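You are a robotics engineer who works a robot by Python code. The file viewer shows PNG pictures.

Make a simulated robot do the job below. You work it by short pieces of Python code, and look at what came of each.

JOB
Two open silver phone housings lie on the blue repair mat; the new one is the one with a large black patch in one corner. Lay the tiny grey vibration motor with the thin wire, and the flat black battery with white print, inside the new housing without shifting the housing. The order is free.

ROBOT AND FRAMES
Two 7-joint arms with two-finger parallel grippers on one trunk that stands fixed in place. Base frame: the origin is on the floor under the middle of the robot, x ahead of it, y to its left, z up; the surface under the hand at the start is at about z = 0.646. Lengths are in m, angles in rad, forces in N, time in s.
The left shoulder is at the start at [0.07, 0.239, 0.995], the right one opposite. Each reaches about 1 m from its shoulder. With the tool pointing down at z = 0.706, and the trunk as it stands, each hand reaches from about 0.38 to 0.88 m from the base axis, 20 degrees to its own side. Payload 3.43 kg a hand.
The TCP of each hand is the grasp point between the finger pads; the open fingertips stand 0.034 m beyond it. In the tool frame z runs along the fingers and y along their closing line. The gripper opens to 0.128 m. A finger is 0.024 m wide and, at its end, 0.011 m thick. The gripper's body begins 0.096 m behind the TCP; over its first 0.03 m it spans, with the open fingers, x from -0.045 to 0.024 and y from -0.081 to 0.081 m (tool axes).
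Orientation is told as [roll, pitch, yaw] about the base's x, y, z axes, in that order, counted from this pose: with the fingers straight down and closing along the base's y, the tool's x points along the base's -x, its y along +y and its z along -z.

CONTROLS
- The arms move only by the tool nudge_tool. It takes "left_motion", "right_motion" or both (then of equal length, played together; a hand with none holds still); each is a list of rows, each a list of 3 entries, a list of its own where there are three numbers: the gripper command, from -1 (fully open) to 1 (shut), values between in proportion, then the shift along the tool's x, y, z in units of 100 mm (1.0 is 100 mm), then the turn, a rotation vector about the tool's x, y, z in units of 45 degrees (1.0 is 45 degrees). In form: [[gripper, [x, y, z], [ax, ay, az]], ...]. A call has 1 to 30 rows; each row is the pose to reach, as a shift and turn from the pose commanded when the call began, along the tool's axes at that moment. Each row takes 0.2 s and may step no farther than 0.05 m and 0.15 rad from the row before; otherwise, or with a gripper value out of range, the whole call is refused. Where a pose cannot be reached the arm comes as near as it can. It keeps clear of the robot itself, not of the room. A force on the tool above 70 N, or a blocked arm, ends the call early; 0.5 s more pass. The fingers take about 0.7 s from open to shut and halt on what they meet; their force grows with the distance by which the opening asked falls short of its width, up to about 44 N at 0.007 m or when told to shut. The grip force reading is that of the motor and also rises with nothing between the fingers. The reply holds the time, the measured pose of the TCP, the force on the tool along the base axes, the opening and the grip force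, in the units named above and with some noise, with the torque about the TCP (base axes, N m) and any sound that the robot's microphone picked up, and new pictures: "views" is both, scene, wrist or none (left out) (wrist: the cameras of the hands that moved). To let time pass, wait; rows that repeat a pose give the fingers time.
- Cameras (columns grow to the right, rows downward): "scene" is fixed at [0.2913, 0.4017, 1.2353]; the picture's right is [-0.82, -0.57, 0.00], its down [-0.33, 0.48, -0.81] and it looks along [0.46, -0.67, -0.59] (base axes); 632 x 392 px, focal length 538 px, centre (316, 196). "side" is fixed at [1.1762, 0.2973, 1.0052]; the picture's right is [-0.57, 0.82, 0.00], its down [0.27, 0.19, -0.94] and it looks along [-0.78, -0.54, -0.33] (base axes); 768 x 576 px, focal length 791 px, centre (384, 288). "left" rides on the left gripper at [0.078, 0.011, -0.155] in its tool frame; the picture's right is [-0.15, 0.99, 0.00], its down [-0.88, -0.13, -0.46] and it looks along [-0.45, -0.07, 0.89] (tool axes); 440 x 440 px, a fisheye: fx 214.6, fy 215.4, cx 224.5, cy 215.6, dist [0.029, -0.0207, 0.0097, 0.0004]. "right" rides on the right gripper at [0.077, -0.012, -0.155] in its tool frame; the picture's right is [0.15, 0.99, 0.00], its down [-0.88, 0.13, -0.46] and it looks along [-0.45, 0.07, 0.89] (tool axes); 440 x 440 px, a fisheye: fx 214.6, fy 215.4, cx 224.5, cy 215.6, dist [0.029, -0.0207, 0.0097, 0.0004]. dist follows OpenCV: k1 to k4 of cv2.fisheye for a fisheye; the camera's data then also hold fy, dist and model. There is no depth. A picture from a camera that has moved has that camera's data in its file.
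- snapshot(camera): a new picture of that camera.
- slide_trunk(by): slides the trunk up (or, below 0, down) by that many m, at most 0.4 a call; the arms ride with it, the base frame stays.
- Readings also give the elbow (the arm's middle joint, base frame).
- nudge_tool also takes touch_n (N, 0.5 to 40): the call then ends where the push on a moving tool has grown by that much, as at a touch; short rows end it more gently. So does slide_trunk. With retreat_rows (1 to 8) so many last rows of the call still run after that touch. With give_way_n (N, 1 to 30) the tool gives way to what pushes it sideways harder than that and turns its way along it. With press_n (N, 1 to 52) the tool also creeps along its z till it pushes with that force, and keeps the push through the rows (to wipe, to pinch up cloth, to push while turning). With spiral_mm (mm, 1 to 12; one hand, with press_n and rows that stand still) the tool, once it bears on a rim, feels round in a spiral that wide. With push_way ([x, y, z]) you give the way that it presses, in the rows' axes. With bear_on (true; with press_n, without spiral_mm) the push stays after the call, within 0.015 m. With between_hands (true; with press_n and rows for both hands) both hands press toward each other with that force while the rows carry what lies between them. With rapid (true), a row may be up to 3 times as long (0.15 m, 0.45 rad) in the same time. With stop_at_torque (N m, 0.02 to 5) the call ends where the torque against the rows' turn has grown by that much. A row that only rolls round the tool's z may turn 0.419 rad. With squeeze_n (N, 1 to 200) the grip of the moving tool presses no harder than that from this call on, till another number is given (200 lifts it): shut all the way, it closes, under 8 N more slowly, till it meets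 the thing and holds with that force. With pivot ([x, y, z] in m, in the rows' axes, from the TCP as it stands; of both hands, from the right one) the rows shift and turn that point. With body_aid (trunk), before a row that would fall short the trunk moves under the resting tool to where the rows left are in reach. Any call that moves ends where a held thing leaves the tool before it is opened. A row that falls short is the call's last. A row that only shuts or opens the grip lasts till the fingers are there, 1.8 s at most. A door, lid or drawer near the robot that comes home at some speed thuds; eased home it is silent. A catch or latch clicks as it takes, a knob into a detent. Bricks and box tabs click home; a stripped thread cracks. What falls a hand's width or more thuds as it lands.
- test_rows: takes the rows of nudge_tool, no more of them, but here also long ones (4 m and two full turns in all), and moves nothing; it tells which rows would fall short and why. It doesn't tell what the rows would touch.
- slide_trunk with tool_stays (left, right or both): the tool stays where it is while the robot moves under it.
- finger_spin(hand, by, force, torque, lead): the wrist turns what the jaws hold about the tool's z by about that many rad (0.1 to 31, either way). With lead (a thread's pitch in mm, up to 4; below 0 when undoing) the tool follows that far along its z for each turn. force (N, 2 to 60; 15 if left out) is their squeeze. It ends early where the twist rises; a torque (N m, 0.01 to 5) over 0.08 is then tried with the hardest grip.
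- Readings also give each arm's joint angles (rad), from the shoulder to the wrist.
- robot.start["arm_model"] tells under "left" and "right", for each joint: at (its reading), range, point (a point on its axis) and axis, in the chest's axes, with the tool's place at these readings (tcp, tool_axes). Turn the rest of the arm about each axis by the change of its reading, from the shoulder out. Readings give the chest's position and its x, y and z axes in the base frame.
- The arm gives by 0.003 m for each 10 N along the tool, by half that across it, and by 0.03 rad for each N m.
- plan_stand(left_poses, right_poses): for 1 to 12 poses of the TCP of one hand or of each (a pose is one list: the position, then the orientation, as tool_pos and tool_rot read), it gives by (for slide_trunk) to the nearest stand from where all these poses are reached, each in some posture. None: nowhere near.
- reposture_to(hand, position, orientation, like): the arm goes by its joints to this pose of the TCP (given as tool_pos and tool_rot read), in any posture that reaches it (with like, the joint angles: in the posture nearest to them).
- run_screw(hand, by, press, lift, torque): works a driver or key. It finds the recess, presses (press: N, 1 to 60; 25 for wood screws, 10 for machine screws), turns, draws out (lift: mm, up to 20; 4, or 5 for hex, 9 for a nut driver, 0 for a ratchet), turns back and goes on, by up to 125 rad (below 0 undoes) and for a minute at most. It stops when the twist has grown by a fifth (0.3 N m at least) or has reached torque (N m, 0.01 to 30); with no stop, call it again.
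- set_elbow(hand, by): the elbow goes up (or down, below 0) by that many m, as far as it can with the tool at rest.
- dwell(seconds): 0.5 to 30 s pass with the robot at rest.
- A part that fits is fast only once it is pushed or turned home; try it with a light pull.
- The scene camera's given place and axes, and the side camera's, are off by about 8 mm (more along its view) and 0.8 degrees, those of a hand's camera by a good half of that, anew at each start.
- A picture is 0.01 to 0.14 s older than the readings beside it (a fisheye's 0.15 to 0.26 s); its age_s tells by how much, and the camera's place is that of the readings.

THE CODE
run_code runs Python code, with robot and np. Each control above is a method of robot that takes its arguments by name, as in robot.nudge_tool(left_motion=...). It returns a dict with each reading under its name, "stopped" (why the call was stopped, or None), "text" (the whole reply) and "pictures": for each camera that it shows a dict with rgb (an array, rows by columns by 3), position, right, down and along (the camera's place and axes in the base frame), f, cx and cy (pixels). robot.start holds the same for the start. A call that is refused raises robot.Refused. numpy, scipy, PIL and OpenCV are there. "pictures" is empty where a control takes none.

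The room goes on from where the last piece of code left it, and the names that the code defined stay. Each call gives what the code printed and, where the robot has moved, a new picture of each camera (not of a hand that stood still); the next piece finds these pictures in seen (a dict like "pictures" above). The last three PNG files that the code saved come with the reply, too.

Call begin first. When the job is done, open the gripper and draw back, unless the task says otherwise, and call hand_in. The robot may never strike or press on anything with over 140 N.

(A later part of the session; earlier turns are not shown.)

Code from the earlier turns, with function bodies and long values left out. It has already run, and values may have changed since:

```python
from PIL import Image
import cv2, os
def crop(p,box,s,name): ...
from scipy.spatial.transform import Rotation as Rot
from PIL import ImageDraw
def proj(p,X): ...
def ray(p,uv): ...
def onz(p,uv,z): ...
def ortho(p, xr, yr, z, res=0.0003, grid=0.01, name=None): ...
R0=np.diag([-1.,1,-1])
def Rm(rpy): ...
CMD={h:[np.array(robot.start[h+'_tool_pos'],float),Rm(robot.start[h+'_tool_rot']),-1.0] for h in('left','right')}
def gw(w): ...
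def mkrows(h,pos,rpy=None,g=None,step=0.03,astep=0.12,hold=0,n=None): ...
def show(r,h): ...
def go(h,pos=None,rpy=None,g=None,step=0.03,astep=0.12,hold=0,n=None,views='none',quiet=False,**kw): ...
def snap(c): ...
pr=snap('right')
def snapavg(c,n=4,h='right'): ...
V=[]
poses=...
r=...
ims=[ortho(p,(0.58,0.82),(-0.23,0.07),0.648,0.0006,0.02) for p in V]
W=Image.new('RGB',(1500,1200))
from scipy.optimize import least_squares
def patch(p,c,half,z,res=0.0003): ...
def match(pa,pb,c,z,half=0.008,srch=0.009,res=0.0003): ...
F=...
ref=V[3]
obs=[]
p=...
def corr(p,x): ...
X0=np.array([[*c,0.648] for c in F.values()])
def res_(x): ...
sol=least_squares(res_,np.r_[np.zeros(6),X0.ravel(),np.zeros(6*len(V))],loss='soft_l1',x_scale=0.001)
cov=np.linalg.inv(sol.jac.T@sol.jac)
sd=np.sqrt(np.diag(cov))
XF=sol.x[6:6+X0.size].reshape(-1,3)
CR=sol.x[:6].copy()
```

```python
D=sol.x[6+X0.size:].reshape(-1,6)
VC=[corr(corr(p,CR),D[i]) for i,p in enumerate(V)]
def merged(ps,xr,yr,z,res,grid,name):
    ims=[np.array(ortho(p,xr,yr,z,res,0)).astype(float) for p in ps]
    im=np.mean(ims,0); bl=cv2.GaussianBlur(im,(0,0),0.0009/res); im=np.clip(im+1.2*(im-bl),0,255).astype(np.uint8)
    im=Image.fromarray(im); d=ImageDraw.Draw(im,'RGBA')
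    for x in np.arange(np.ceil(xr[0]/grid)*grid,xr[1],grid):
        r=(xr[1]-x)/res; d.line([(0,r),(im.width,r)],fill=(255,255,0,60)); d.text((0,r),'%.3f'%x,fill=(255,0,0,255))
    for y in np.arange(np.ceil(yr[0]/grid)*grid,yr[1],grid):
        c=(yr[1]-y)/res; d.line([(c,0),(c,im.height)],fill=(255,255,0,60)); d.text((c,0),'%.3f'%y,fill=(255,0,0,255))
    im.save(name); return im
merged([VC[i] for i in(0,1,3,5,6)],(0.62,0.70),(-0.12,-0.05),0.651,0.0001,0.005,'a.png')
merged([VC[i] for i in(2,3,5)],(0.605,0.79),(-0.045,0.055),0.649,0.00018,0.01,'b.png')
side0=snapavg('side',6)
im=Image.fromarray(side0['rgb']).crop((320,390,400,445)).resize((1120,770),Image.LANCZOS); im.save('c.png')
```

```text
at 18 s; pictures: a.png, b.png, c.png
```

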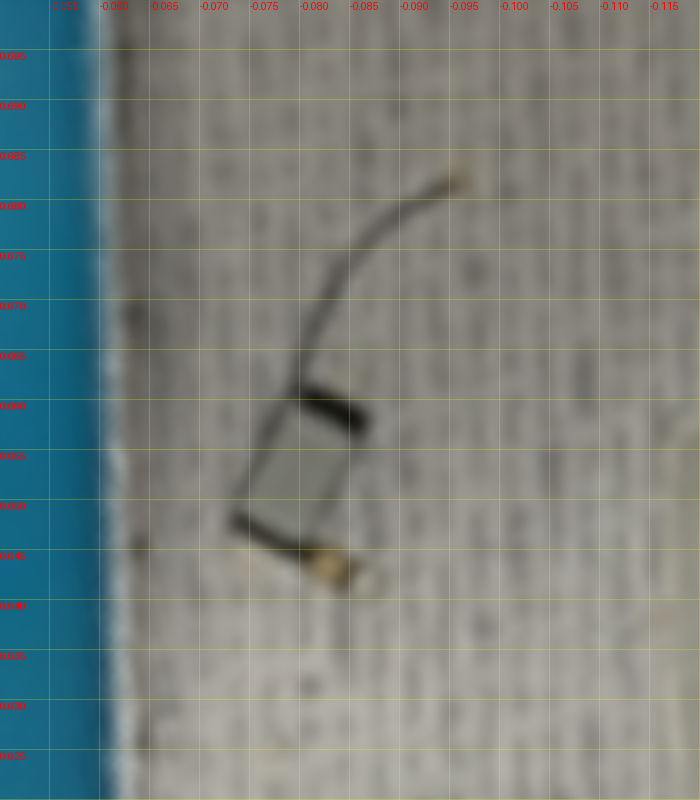

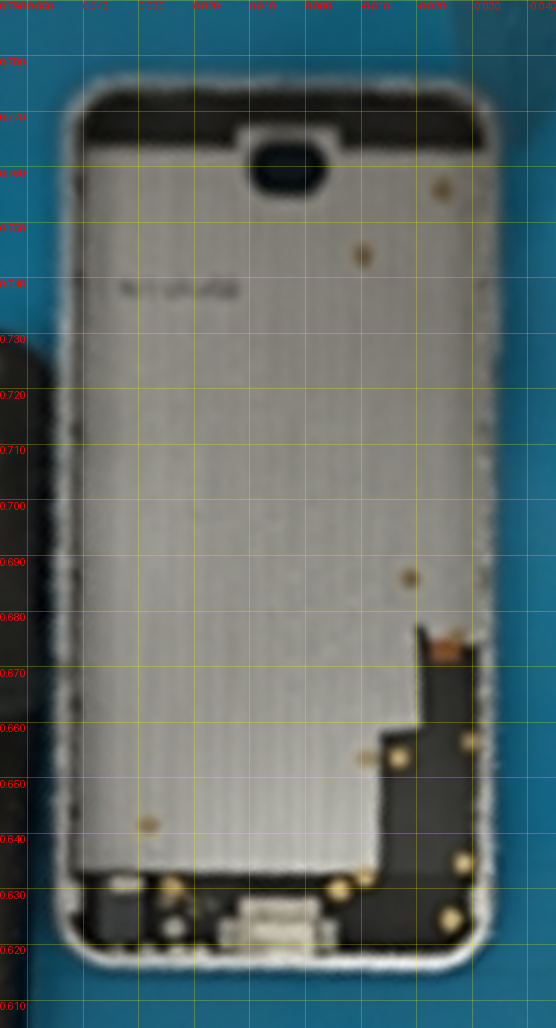

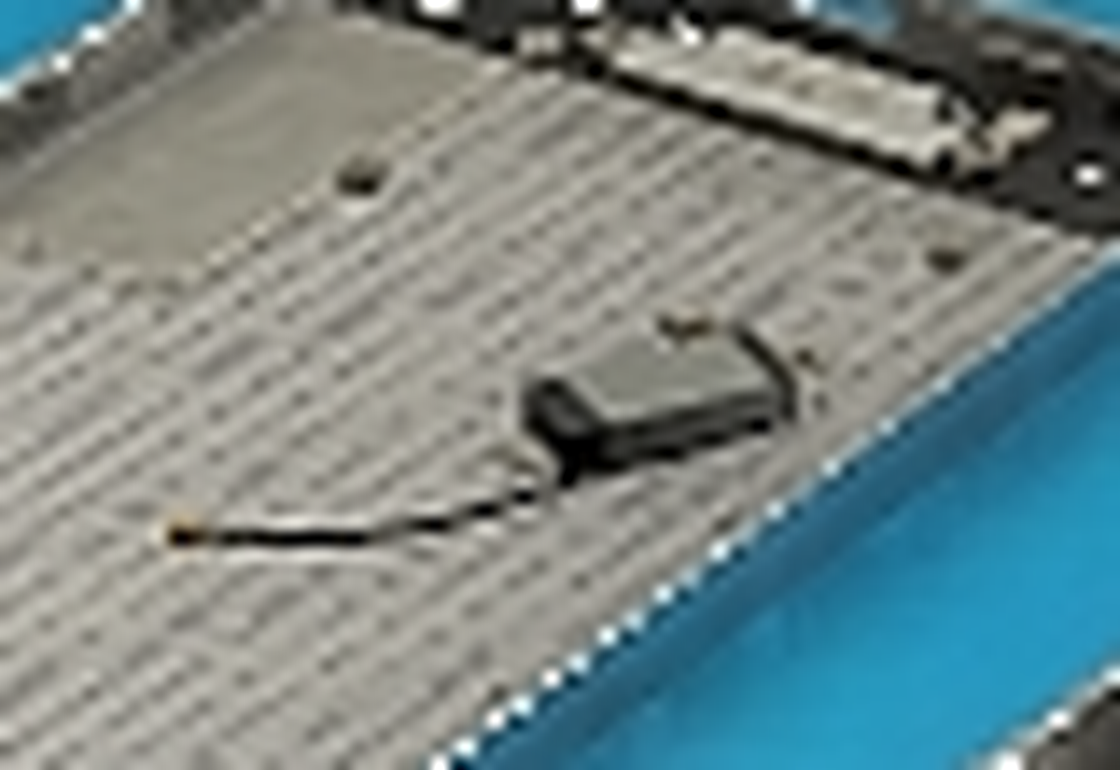

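```python
r=go('right',[0.783,-0.085,0.72],[0,0,0],g=gw(0.004),hold=4)
r=go('right',[0.783,-0.085,0.692],hold=3)
pz=snapavg('right'); pzs=snapavg('side',3)
def probe(h,zmin,step=0.001,tn=2.0):
    p=CMD[h][0].copy(); p[2]=zmin
    return go(h,p,step=step,touch_n=tn)
r=probe('right',0.674,0.0007); print(r['text'])
r=robot.dwell(seconds=0.6); show(r,'right')
```

```text
t 19.9 right pos [0.7829, -0.0826, 0.7203] rot [-0.004, -0.002, 0.001] F [-0.3, -0.2, -0.2] T [-0.01, 0.02, 0.0] w 0.0039 gf 0.1 stop None
t 20.8 right pos [0.7816, -0.0838, 0.6942] rot [-0.004, -0.002, 0.001] F [0.3, -0.3, 0.5] T [-0.04, 0.0, 0.02] w 0.0039 gf 0.0 stop None
t 25.0 right pos [0.782, -0.0848, 0.6843] rot [-0.004, -0.002, 0.001] F [-0.5, -0.7, 0.4] T [0.02, 0.0, 0.01] w 0.0039 gf 0.0 stop stopped in row 19 (right hand): the force on the tool changed by as much as was asked; the commanded pose now lies on the row's line, as far along as the tool got
t: 25.0
left_tool_pos: [0.6584, 0.2918, 0.8554]
left_tool_rot: [0.0, 0.002, 0.0]
left_force: [0.4, 0.8, 0.2]
left_wrist_torque: [0.03, 0.01, 0.03]
left_grip_width: 0.1283
left_finger_force: 0.1
left_joint angles: [1.606, 0.744, -1.349, 1.552, 1.59, -1.815, 0.813]
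left_elbow: [0.4075, 0.5054, 1.0154]
right_tool_pos: [0.782, -0.0848, 0.6843]
right_tool_rot: [-0.004, -0.002, 0.001]
right_force: [-0.5, -0.7, 0.4]
right_wrist_torque: [0.02, 0.0, 0.01]
right_grip_width: 0.0039
right_finger_force: 0.0
right_joint angles: [1.461, 0.145, -1.545, 0.822, 1.478, -1.501, 0.675]
right_elbow: [0.4964, -0.2682, 0.9494]
right joints allow a turn about the tool's z of: [2.269, -3.665]
trunk travel left (down, up): [-0.474, 0.466]
chest position: [0.0042, 0.0015, 0.9943]
chest axes: [[1.0, 0.0, -0.0049], [0.0, 1.0, -0.001], [0.0049, 0.001, 1.0]]
stopped in row 19 (right hand): the force on the tool changed by as much as was asked; the commanded pose now lies on the row's line, as far along as the tool got
t 25.6 right pos [0.7825, -0.0846, 0.6843] rot [-0.004, -0.002, 0.001] F [-0.8, 0.1, -0.1] T [-0.03, 0.02, 0.05] w 0.0041 gf 0.0 stop None
at 26 s; pictures: scene, right, side
```

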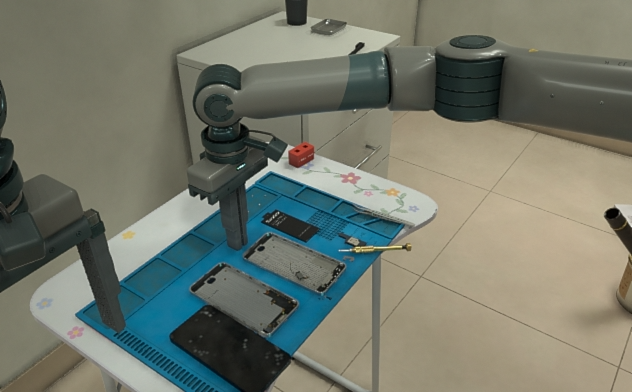

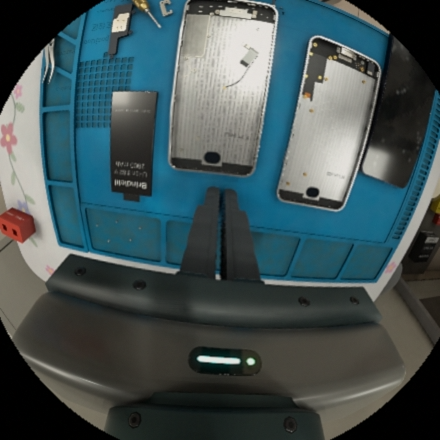

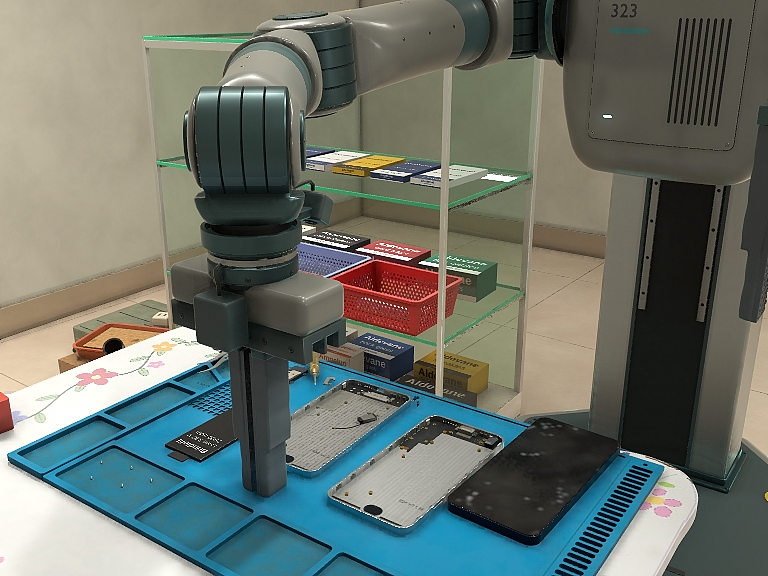

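```python
def rel(h,d,hold=3,quiet=False,**kw):
    return go(h,CMD[h][0]+np.array(d,float),hold=hold,quiet=quiet,**kw)
CMD['right'][0]=np.array([0.783,-0.085,0.692-19*0.018/26])
CMD['right'][0][2]=0.6843
for i in range(12):
    r=rel('right',[0,0,-0.0005],hold=4)
    if r['right_force'][2]>2.5: break
```

```text
t 26.7 right pos [0.7825, -0.0846, 0.6843] rot [-0.004, -0.002, 0.001] F [0.2, -0.1, 0.7] T [-0.02, 0.02, 0.0] w 0.0041 gf 0.1 stop None
t 27.8 right pos [0.7825, -0.0846, 0.6843] rot [-0.004, -0.002, 0.001] F [-0.2, 1.2, 0.5] T [-0.01, 0.03, -0.02] w 0.0041 gf 0.0 stop None
t 28.9 right pos [0.7825, -0.0847, 0.6843] rot [-0.002, -0.004, 0.001] F [1.7, 0.5, 3.2] T [0.03, 0.01, 0.0] w 0.0041 gf 0.5 stop None
at 29 s; pictures: scene, side
```

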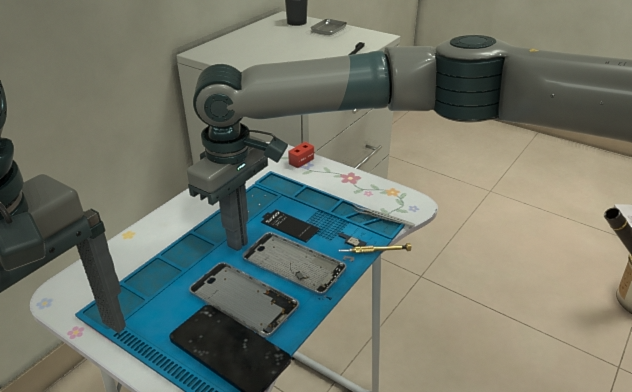

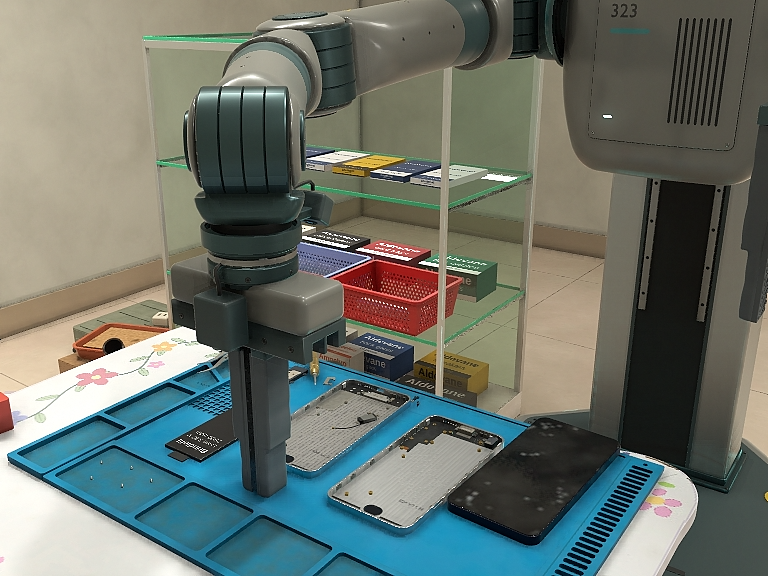

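```python
pt=snapavg('right'); pts=snapavg('side',4)
Image.fromarray(pts['rgb']).crop((215,410,315,510)).resize((900,900),Image.LANCZOS).save('a.png')
Image.fromarray(pt['rgb']).crop((100,80,280,230)).resize((1080,900),Image.LANCZOS).save('b.png')
r=rel('right',[0,0,0.022])
r=go('right',[0.722,-0.097,0.704],hold=3)
r=go('right',[0.722,-0.097,0.691],hold=3,step=0.005)
r=probe('right',0.682,0.0005)
for i in range(6):
    r=rel('right',[0,0,-0.0005],hold=4)
    if r['right_force'][2]>1.5: break
pt2=snapavg('right'); pts2=snapavg('side',4)
r=rel('right',[0,0,0.02])
```

```text
t 29.8 right pos [0.7833, -0.084, 0.705] rot [-0.004, -0.002, 0.001] F [1.0, -0.1, 0.0] T [-0.01, 0.01, -0.01] w 0.0041 gf 0.0 stop None
t 31.1 right pos [0.7218, -0.0952, 0.7031] rot [-0.001, -0.001, 0.002] F [-0.6, 0.3, -0.2] T [0.0, 0.01, -0.01] w 0.0041 gf 0.1 stop None
t 32.4 right pos [0.7208, -0.096, 0.69] rot [-0.001, 0.001, 0.002] F [0.7, -0.1, -0.7] T [-0.03, 0.02, 0.01] w 0.0041 gf 0.0 stop None
t 36.2 right pos [0.7221, -0.0954, 0.6828] rot [-0.001, 0.001, 0.002] F [-0.9, 0.1, 0.5] T [-0.03, -0.02, -0.01] w 0.0041 gf 0.8 stop stopped in row 17 (right hand): the force on the tool changed by as much as was asked; the commanded pose now lies on the row's line, as far along as the tool got
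t 37.3 right pos [0.7222, -0.0954, 0.6828] rot [-0.001, 0.001, 0.002] F [-0.7, -0.4, 0.0] T [0.02, -0.03, 0.0] w 0.0041 gf 0.0 stop None
t 38.4 right pos [0.7222, -0.0954, 0.6828] rot [-0.001, 0.001, 0.002] F [-0.1, -0.4, 2.8] T [0.03, 0.02, -0.01] w 0.0041 gf 0.1 stop None
t 39.4 right pos [0.7216, -0.0957, 0.7024] rot [-0.001, 0.001, 0.002] F [-0.6, -0.4, 0.8] T [-0.02, 0.02, 0.01] w 0.0041 gf 0.0 stop None
at 39 s; pictures: scene, right, side, a.png, b.png
```

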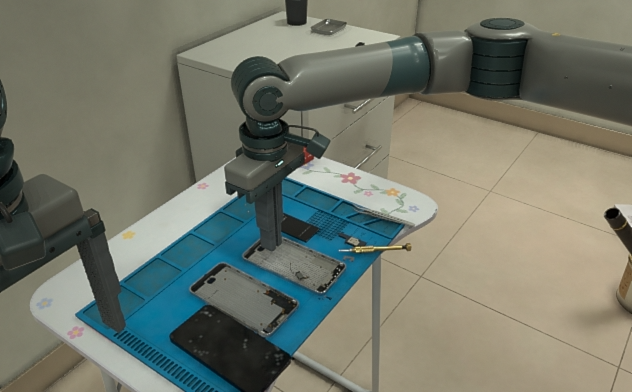

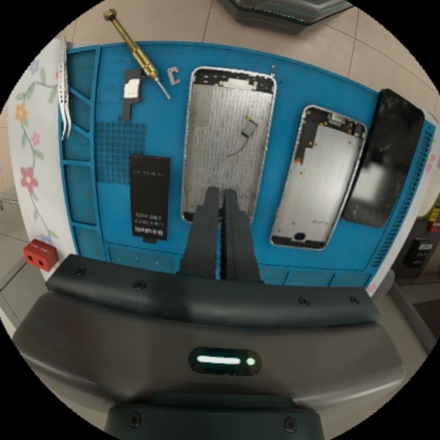

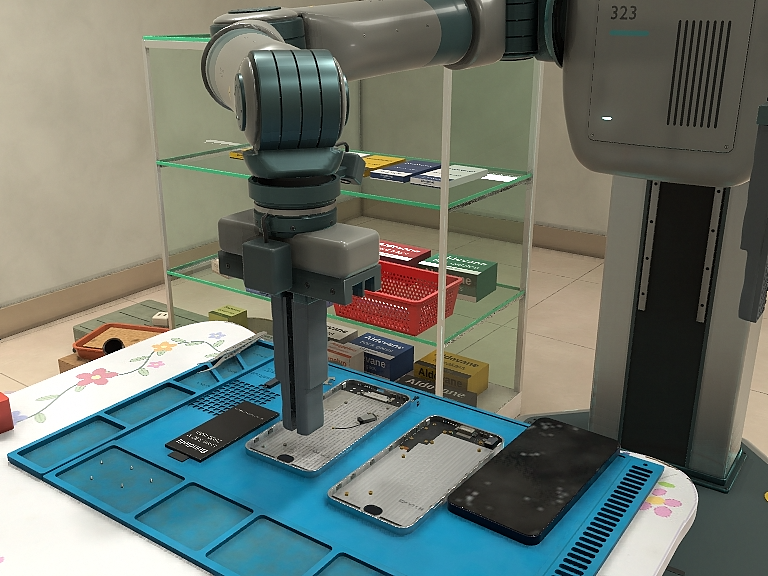

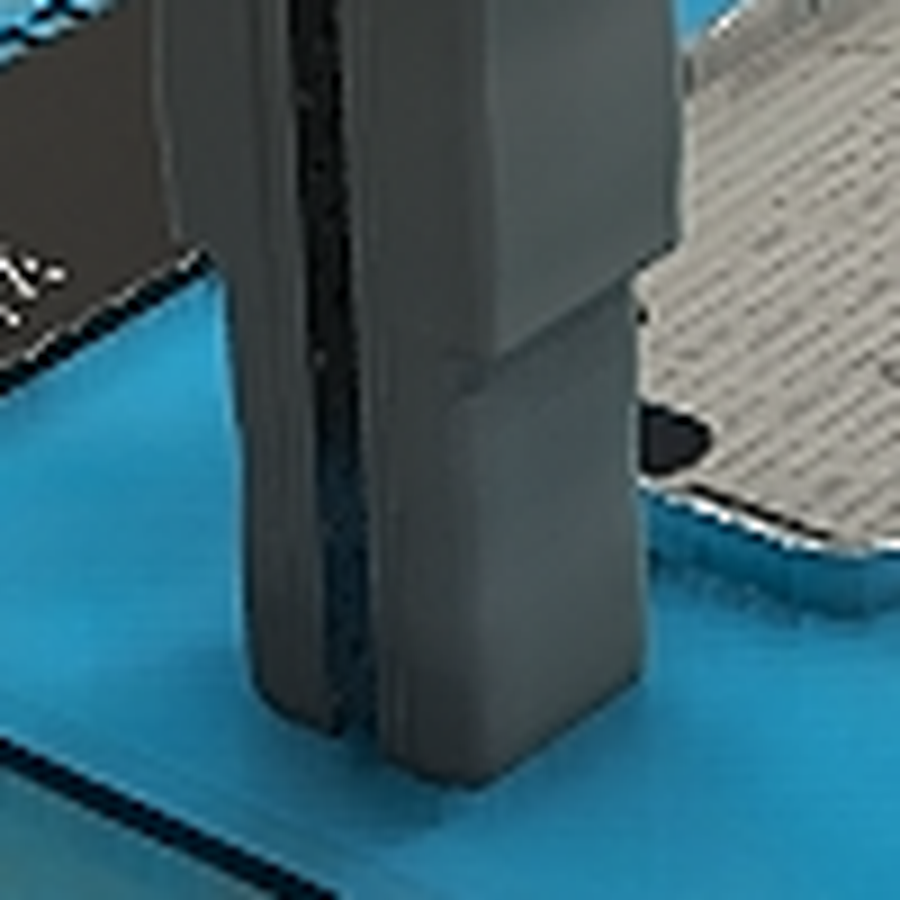

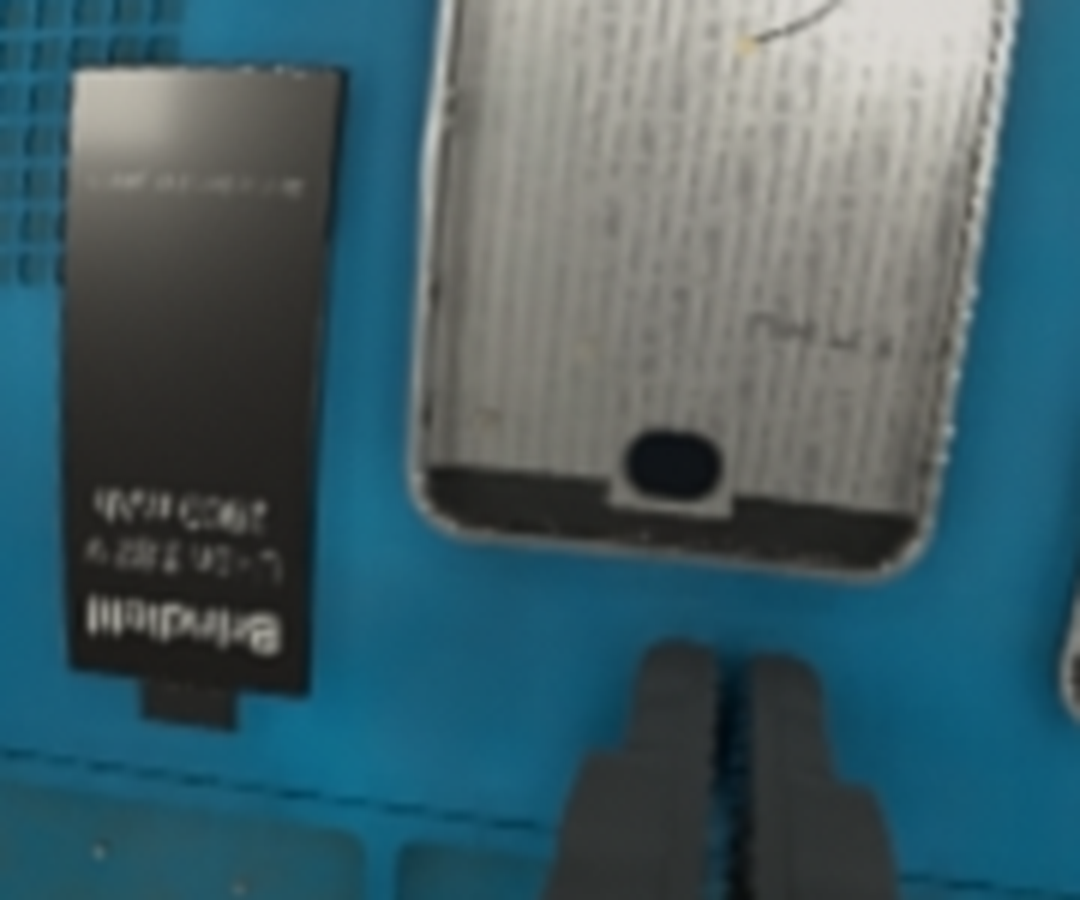

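```python
V2=V+[pz,pt,pt2]
refc=VC[3]
F2={k:XF[i] for i,k in enumerate(F)}
def getobs(p,F2,refs=(3,5,6),thr=0.85,srch=0.005):
    q=corr(p,CR); out=[]
    for fi,(k,X) in enumerate(F2.items()):
        uv,s=match(refc,q,X[:2],X[2],srch=srch)
        if s>thr: out.append((fi,uv))
    return out
obs2=[(fi,vi,uv) for vi,p in enumerate(V2) for fi,uv in getobs(p,F2)]
print([sum(1 for o in obs2 if o[1]==i) for i in range(len(V2))])
def res2(x):
    X=x[6:6+X0.size].reshape(-1,3); D=x[6+X0.size:].reshape(-1,6)
    Q=[corr(corr(p,x[:6]),D[i]) for i,p in enumerate(V2)]
    r=[(proj(Q[vi],X[fi])-uv)/0.2 for fi,vi,uv in obs2]
    return np.concatenate(r+[x[:3]/0.003,x[3:6]/0.006,(D[:,:3]/0.001).ravel(),(D[:,3:]/0.002).ravel(),(X[:,2]-0.649)/0.01])
sol2=least_squares(res2,np.r_[CR,XF.ravel(),np.zeros(6*len(V2))],loss='soft_l1',x_scale=0.001)
print(sol2.x[:6].round(4),np.sqrt(np.mean(sol2.fun[:2*len(obs2)]**2))*.2)
XF2=sol2.x[6:6+X0.size].reshape(-1,3); D2=sol2.x[6+X0.size:].reshape(-1,6)
for k,X in zip(F,XF2): print(k,X.round(4))
for p,d in zip(V2,D2):
    A=np.stack([p['right'],p['down'],p['along']],1)
    dp=A@d[:3]; dr=A@d[3:]
    print(p['position'].round(3),(dp*1000).round(1),(dr*1000).round(1))
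Image.fromarray(pts2['rgb']).crop((250,390,350,490)).resize((900,900),Image.LANCZOS).save('a.png')
Image.fromarray(side0['rgb']).crop((150,390,290,480)).resize((1260,810),Image.LANCZOS).save('b.png')
Image.fromarray(side0['rgb']).crop((320,405,520,540)).resize((1400,945),Image.LANCZOS).save('c.png')
```

```text
[13, 16, 12, 17, 16, 16, 16, 15, 15, 16]
[ 0.0031 -0.0004  0.0014  0.0037  0.0031 -0.0014] 0.1753993085684873
holeN [0.7601 0.0036 0.6486]
holeO [ 0.7438 -0.0979  0.649 ]
tab [ 0.7931 -0.1738  0.6496]
b1 [ 0.6909 -0.1528  0.6486]
b3 [ 0.7879 -0.1519  0.6504]
b4 [ 0.7877 -0.1946  0.6513]
spk [ 0.6248 -0.1965  0.6518]
brk [ 0.6096 -0.1576  0.6506]
pt1 [ 0.6562 -0.0147  0.6488]
pt2 [ 0.6327 -0.0128  0.6495]
pt3 [ 0.6736 -0.0237  0.6502]
mot [ 0.6506 -0.0805  0.65  ]
s1 [ 0.7423 -0.0106  0.6486]
s2 [0.6403 0.0287 0.6498]
text [ 0.7665 -0.1731  0.6519]
oc [ 0.6142 -0.0973  0.651 ]
grid [ 0.659  -0.1827  0.6491]
[ 0.603 -0.12   0.917] [ 0.1 -0.5 -1.3] [-0.8  0.3  1.5]
[ 0.623 -0.101  0.876] [-0.2 -0.2  0.6] [-0.7  0.1  0.1]
[ 0.641 -0.011  0.876] [1.1 0.2 0.4] [-1.  -0.7 -1.5]
[ 0.667 -0.087  0.896] [-0.1  0.7  0.5] [0.7 0.8 0.8]
[ 0.696 -0.158  0.897] [-0.1 -0.3 -0.3] [-0.  -0.4 -0.3]
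[ 0.633 -0.058  0.896] [0.1 0.4 0.1] [ 0.7 -0.8  0.1]
[ 0.682 -0.18   0.876] [ 0.5 -0.4  0.6] [ 0.7 -0.2 -1.8]
[ 0.705 -0.095  0.849] [-0.9 -0.1  0.4] [ 0.4  0.8 -0.3]
[ 0.705 -0.095  0.839] [-0.2 -0.6 -1.2] [0.9 0.5 0.3]
[ 0.644 -0.109  0.839] [-0.   1.6 -0.2] [-1.2 -0.3  1.4]
at 39 s; pictures: a.png, b.png, c.png
```

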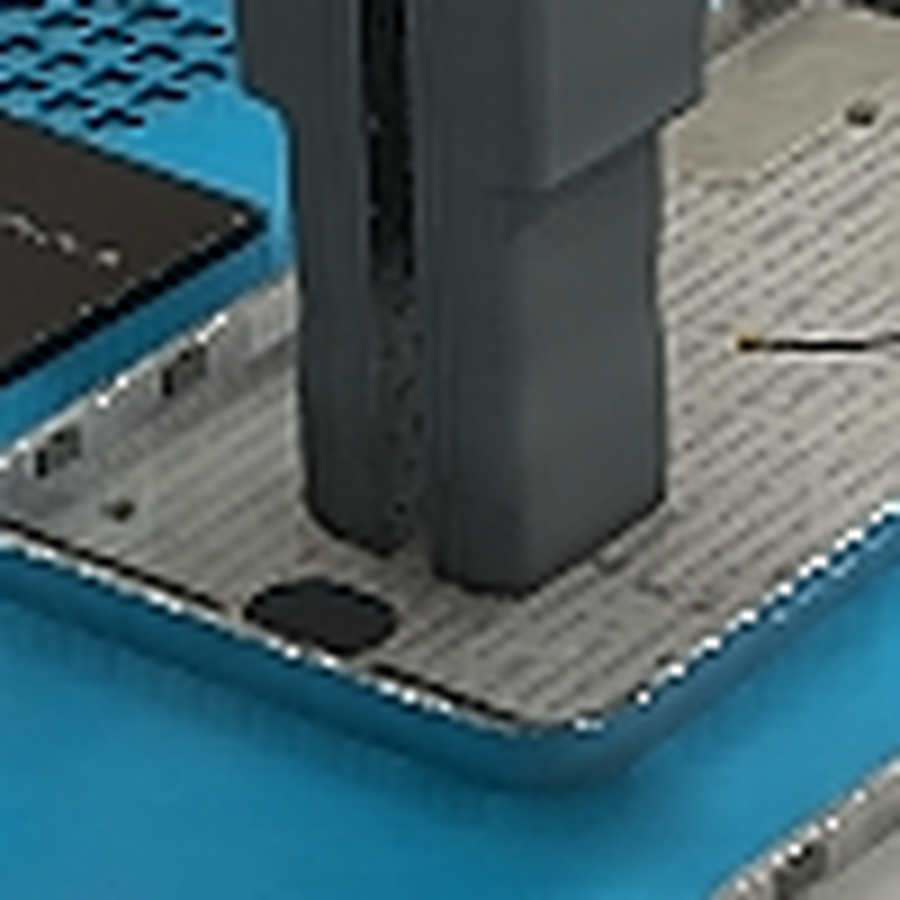

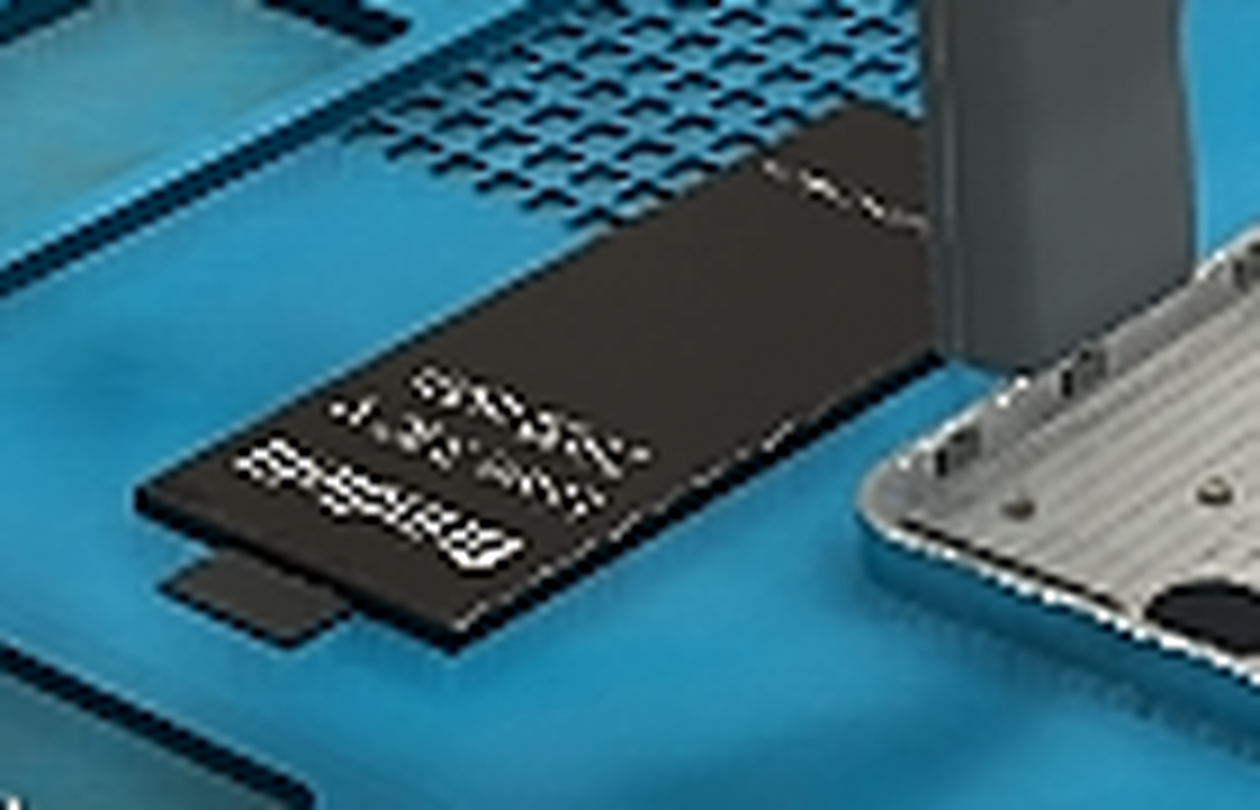

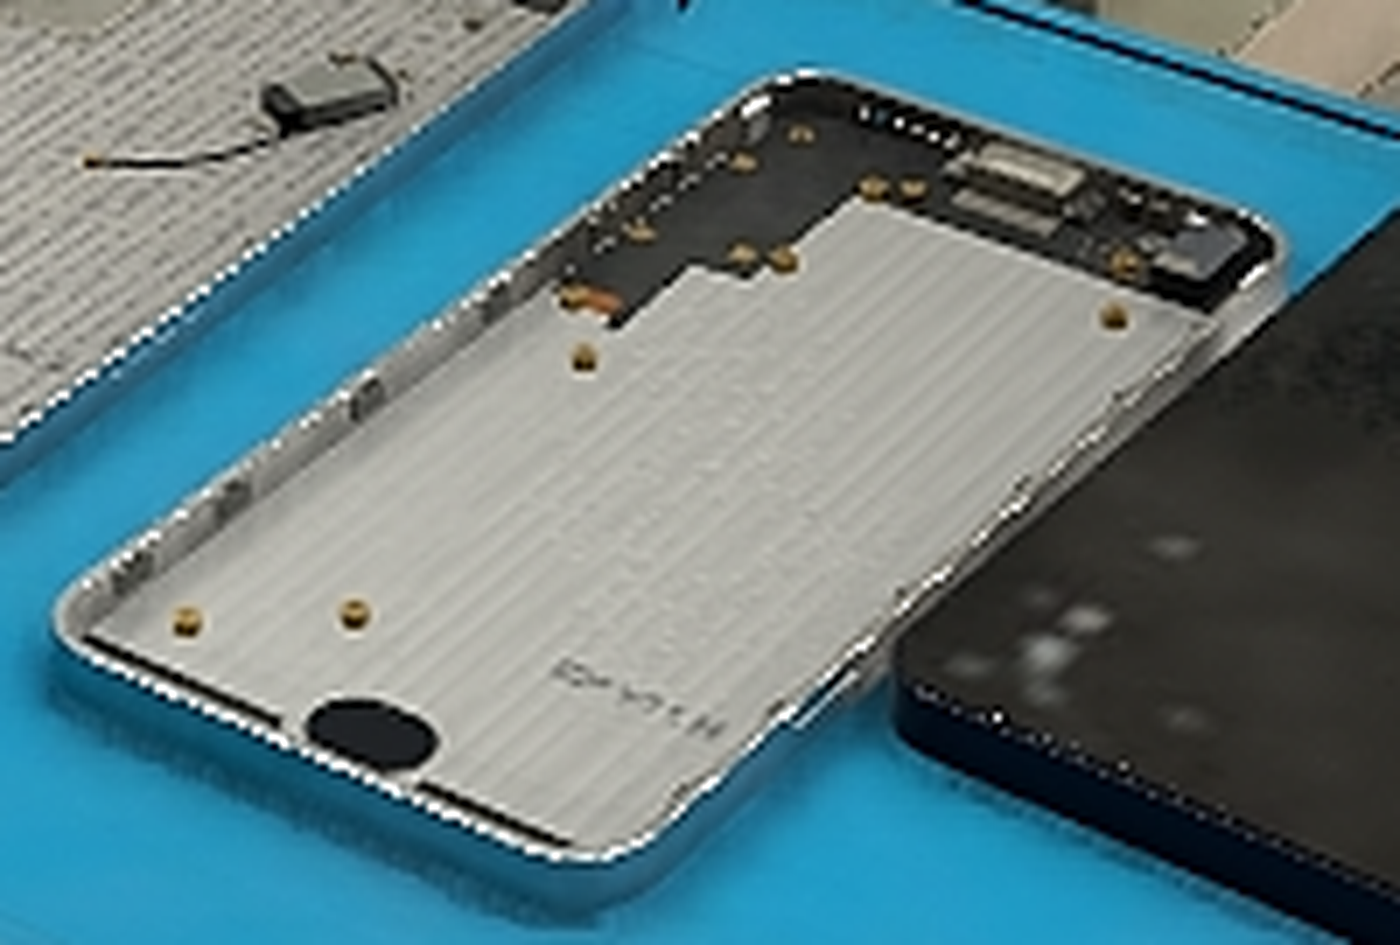

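```python
CR=sol2.x[:6].copy()
VC2=[corr(corr(p,CR),D2[i]) for i,p in enumerate(V2)]
refc=VC2[3]; F2={k:XF2[i] for i,k in enumerate(F)}
# nominal camera in tool frame
TC=[];RC=[]
for p in V[1:]:
    Rt=Rm(p['tool'][1]); TC.append(Rt.T@(p['position']-np.array(p['tool'][0]))); RC.append(Rt.T@np.stack([p['right'],p['down'],p['along']],1))
print(np.round(TC,4))
TC=np.mean(TC,0); RC=Rot.from_matrix(RC).mean().as_matrix()
TCc=TC+RC@CR[:3]; RCc=RC@Rot.from_rotvec(CR[3:]).as_matrix()
def toolof(q):
    A=np.stack([q['right'],q['down'],q['along']],1); Rt=A@RCc.T
    return q['position']-Rt@TCc,Rt
def rpyof(Rt): return Rot.from_matrix(Rt@R0.T).as_euler('xyz')
def fingers(pos,Rt,w,dz=0.034):
    out=[]
    for s in(1,-1):
        out.append(np.array([pos+Rt@np.array([a,s*(w/2+b),dz]) for a,b in((.012,0),(.012,.011),(-.012,.011),(-.012,0))]))
    return out
def overlay(q,polys,box,s,name):
    im=Image.fromarray(q['rgb']).crop(box); im=im.resize((im.width*s,im.height*s),Image.BICUBIC); d=ImageDraw.Draw(im)
    for P_ in polys:
        uv=(proj(q,P_)+0.5-np.array(box[:2]))*s
        d.line([tuple(u) for u in uv]+[tuple(uv[0])],fill=(255,0,0),width=1)
    im.save(name)
q=VC2[9]; pos,Rt=toolof(q); print(pos,rpyof(Rt))
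overlay(q,fingers(pos,Rt,0.0041)+fingers(pos,Rt,0.0041,0.02),(190,160,260,230),12,'a.png')
q=VC2[6]; pos,Rt=toolof(q); print(pos,rpyof(Rt))
overlay(q,fingers(pos,Rt,0.128)+fingers(pos,Rt,0.128,0.02),(120,160,320,240),7,'b.png')
merged([VC2[i] for i in(1,5,6,7,8,9)],(0.625,0.695),(-0.115,-0.05),0.6505,0.00008,0.005,'c.png')
```

```text
[[ 0.0772 -0.012  -0.1542]
 [ 0.0781 -0.0131 -0.1557]
 [ 0.0776 -0.0107 -0.1535]
 [ 0.0775 -0.0107 -0.1551]
 [ 0.0775 -0.0112 -0.1541]
 [ 0.0781 -0.011  -0.1546]]
[ 0.7218583  -0.09575348  0.6843285 ] [-0.00084339 -0.00212607  0.00197522]
[ 0.75979004 -0.16861114  0.72196744] [0.00066999 0.00229574 0.00055374]
at 39 s; pictures: a.png, b.png, c.png
```

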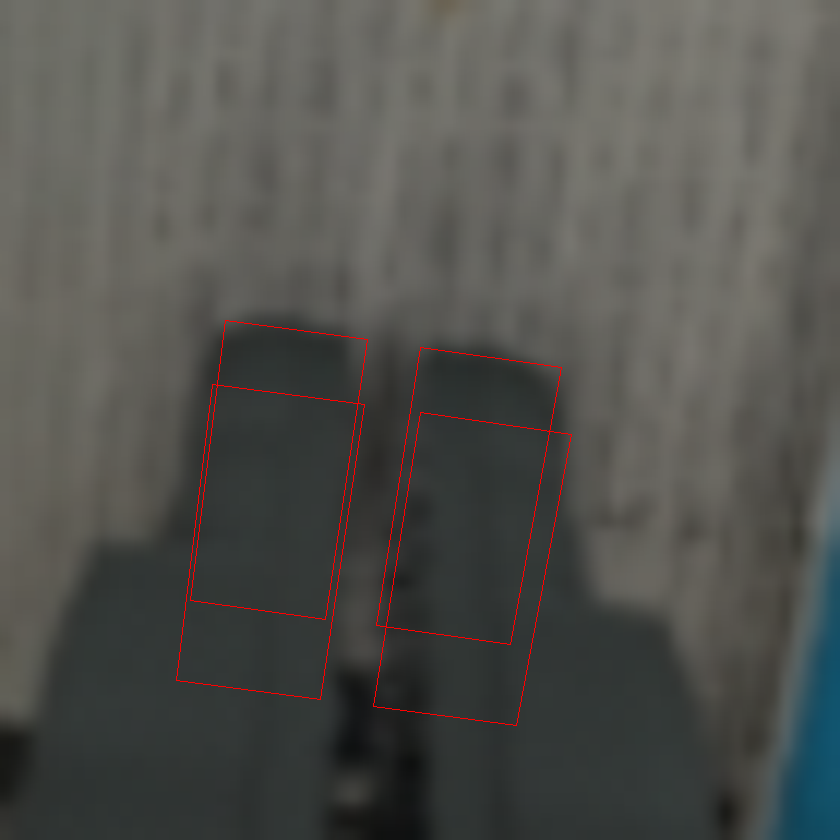

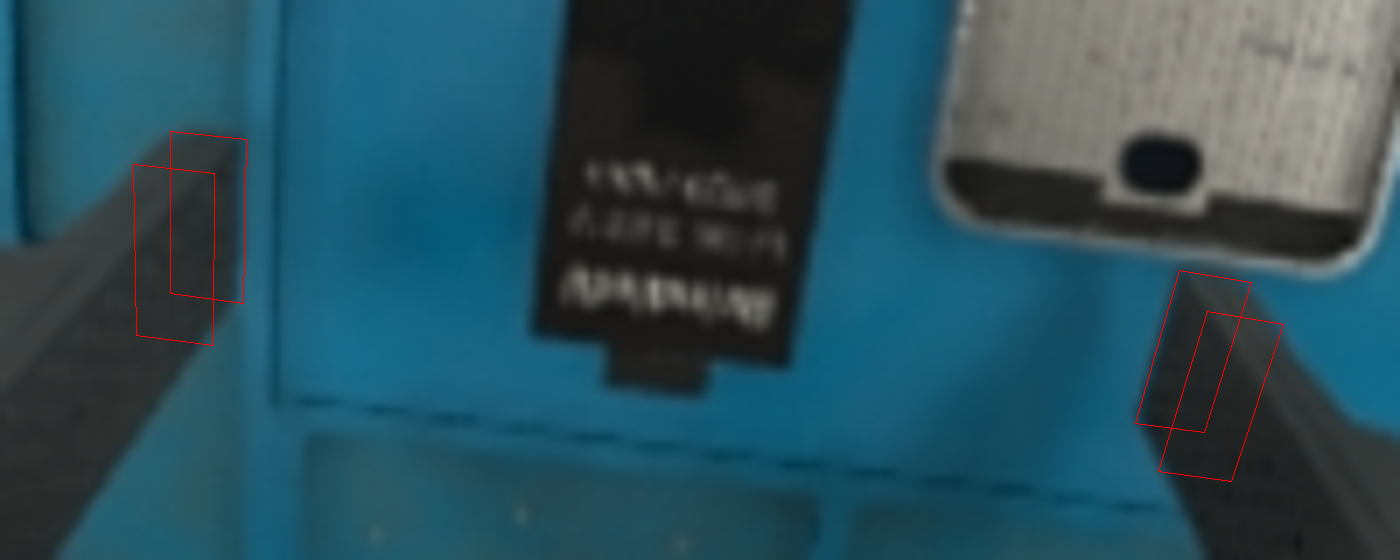

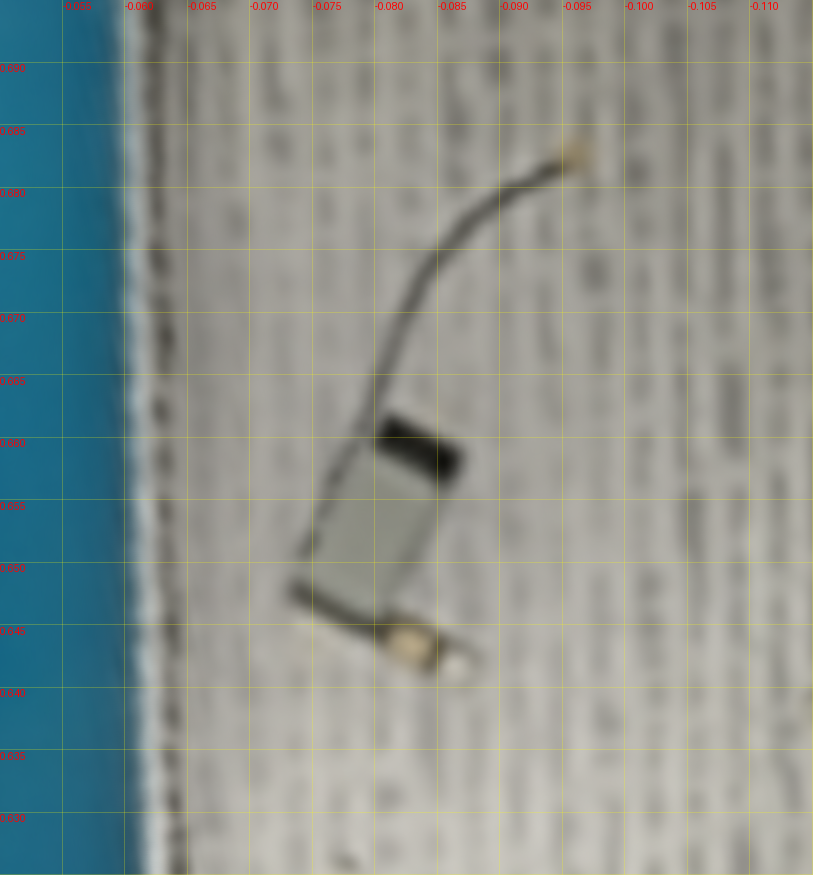

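```python
SKIP=set(['mot'])
def locate(n=3,verbose=True):
    p=snapavg('right',n); q=corr(p,CR); ob=[]
    for k,X in F2.items():
        if k in SKIP: continue
        uv,s=match(refc,q,X[:2],X[2],srch=0.005)
        if s>0.88: ob.append((X,uv,k))
    def rr(x):
        qq=corr(q,x)
        return np.concatenate([(proj(qq,X)-uv)/0.2 for X,uv,_ in ob]+[x[:3]/0.0012,x[3:]/0.002])
    s=least_squares(rr,np.zeros(6),loss='soft_l1',x_scale=0.001)
    qq=corr(q,s.x); pos,Rt=toolof(qq); tip=pos+Rt@np.array([0,-0.0004,0.034])
    if verbose: print('vis tip',tip.round(4),'rpy',rpyof(Rt).round(3),'n',len(ob),'rms %.2f'%(np.sqrt(np.mean(s.fun[:-6]**2))*.2))
    qq['tip']=tip; qq['Rt']=Rt
    return qq
def servo(xy,it=4,tol=0.0005,z=None):
    for i in range(it):
        q=locate(); e=np.array([xy[0]-q['tip'][0],xy[1]-q['tip'][1],0 if z is None else z-q['tip'][2]])
        if np.linalg.norm(e)<tol or i==it-1: break
        rel('right',e*0.85,hold=3,quiet=True)
    return q
def foot(q,w,xr,yr,z,res,name,grid=0.005):
    im=ortho(q,xr,yr,z,res,grid); d=ImageDraw.Draw(im)
    for P_ in fingers(q['tip'],q['Rt'],w,0):
        pts_=[((yr[1]-a[1])/res,(xr[1]-a[0])/res) for a in P_]; d.line(pts_+pts_[:1],fill=(255,0,0),width=1)
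    im.save(name)
yawm=np.radians(-26); ua=np.array([np.cos(yawm),np.sin(yawm)]); ub=np.array([-np.sin(yawm),np.cos(yawm)])
mc=np.array([0.653,-0.080]); tg=mc+0.0105*ua-0.0007*ub; print(tg)
r=go('right',[tg[0],tg[1],0.705],[0,0,yawm],g=gw(0.012),hold=4)
r=go('right',[tg[0],tg[1],0.694],hold=3,step=0.004)
q=servo(tg)
foot(q,r['right_grip_width'],(0.625,0.695),(-0.115,-0.05),0.6505,0.00008,'a.png')
```

```text
[ 0.66213048 -0.08523205]
t 41.1 right pos [0.6614, -0.0856, 0.7073] rot [0.003, 0.002, -0.456] F [0.8, 0.5, -0.7] T [0.05, -0.01, 0.0] w 0.012 gf 0.0 stop None
t 42.4 right pos [0.6612, -0.0867, 0.6958] rot [0.002, 0.002, -0.456] F [0.1, 0.1, 0.2] T [-0.02, 0.0, -0.01] w 0.012 gf 0.0 stop None
vis tip [ 0.6617 -0.0867  0.6619] rpy [ 0.004 -0.    -0.456] n 9 rms 0.41
vis tip [ 0.6626 -0.0861  0.662 ] rpy [ 0.003  0.    -0.455] n 9 rms 0.17
vis tip [ 0.6618 -0.085   0.6619] rpy [ 0.003 -0.    -0.455] n 10 rms 0.33
at 44 s; pictures: scene, right, side, a.png
```

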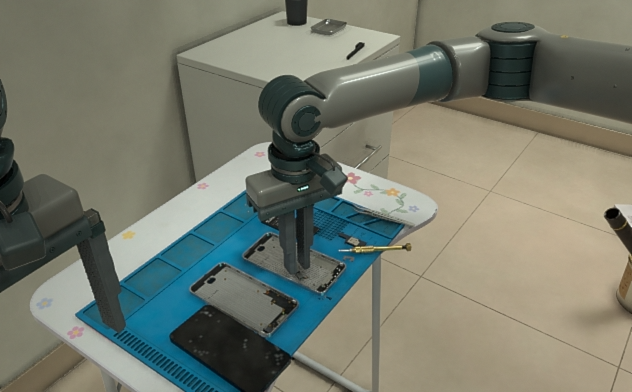

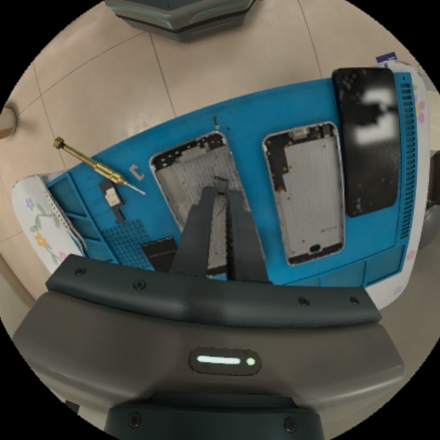

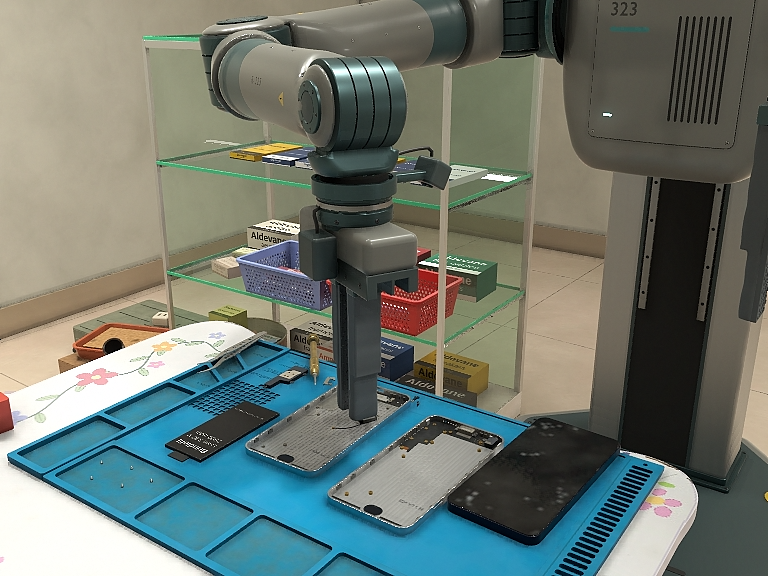

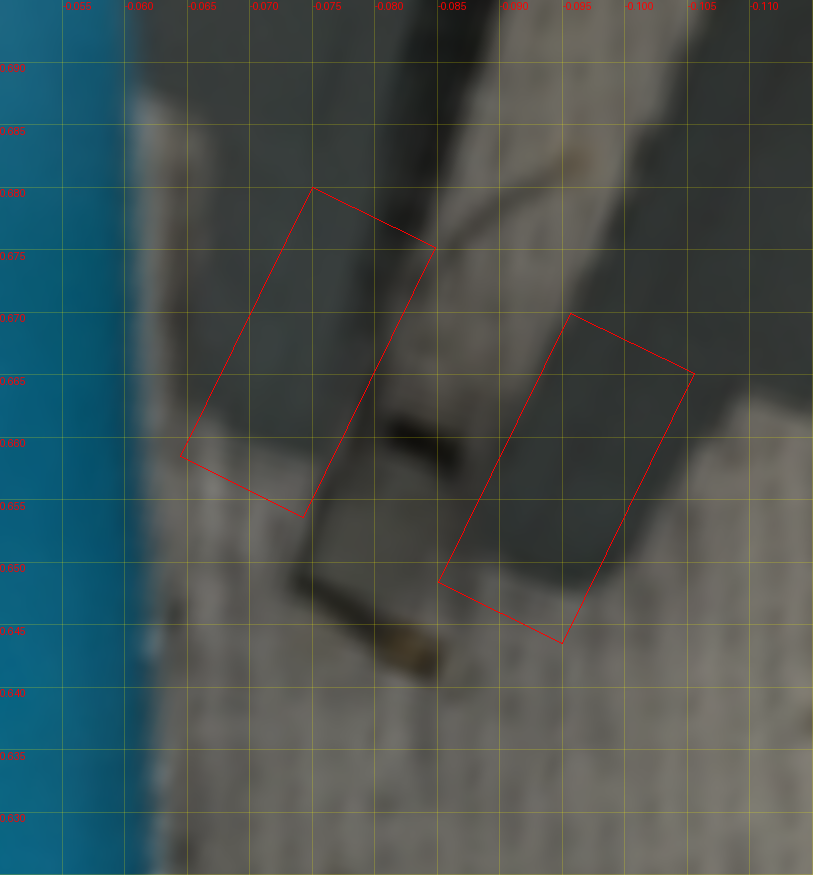

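```python
tg=mc+0.0115*ua-0.0009*ub; print(tg)
rel('right',[tg[0]-q['tip'][0],tg[1]-q['tip'][1],-0.004],step=0.002)
q=servo(tg)
foot(q,0.012,(0.625,0.695),(-0.115,-0.05),0.6505,0.00008,'a.png')
sd_=snapavg('side',3)
Image.fromarray(sd_['rgb']).crop((315,380,415,455)).resize((1200,900),Image.LANCZOS).save('b.png')
```

```text
[ 0.6629416  -0.08585018]
t 45.5 right pos [0.6627, -0.0833, 0.6912] rot [0.003, 0.002, -0.456] F [-0.1, -0.1, 0.0] T [-0.01, -0.03, 0.01] w 0.012 gf 0.1 stop None
vis tip [ 0.6631 -0.085   0.6579] rpy [ 0.003 -0.    -0.455] n 9 rms 0.16
vis tip [ 0.6623 -0.0855  0.6579] rpy [ 0.003  0.001 -0.456] n 9 rms 0.16
vis tip [ 0.6637 -0.0859  0.6578] rpy [ 0.003  0.    -0.456] n 9 rms 0.17
vis tip [ 0.6627 -0.0857  0.6571] rpy [ 0.002 -0.    -0.456] n 9 rms 0.18
at 48 s; pictures: scene, right, side, a.png, b.png
```

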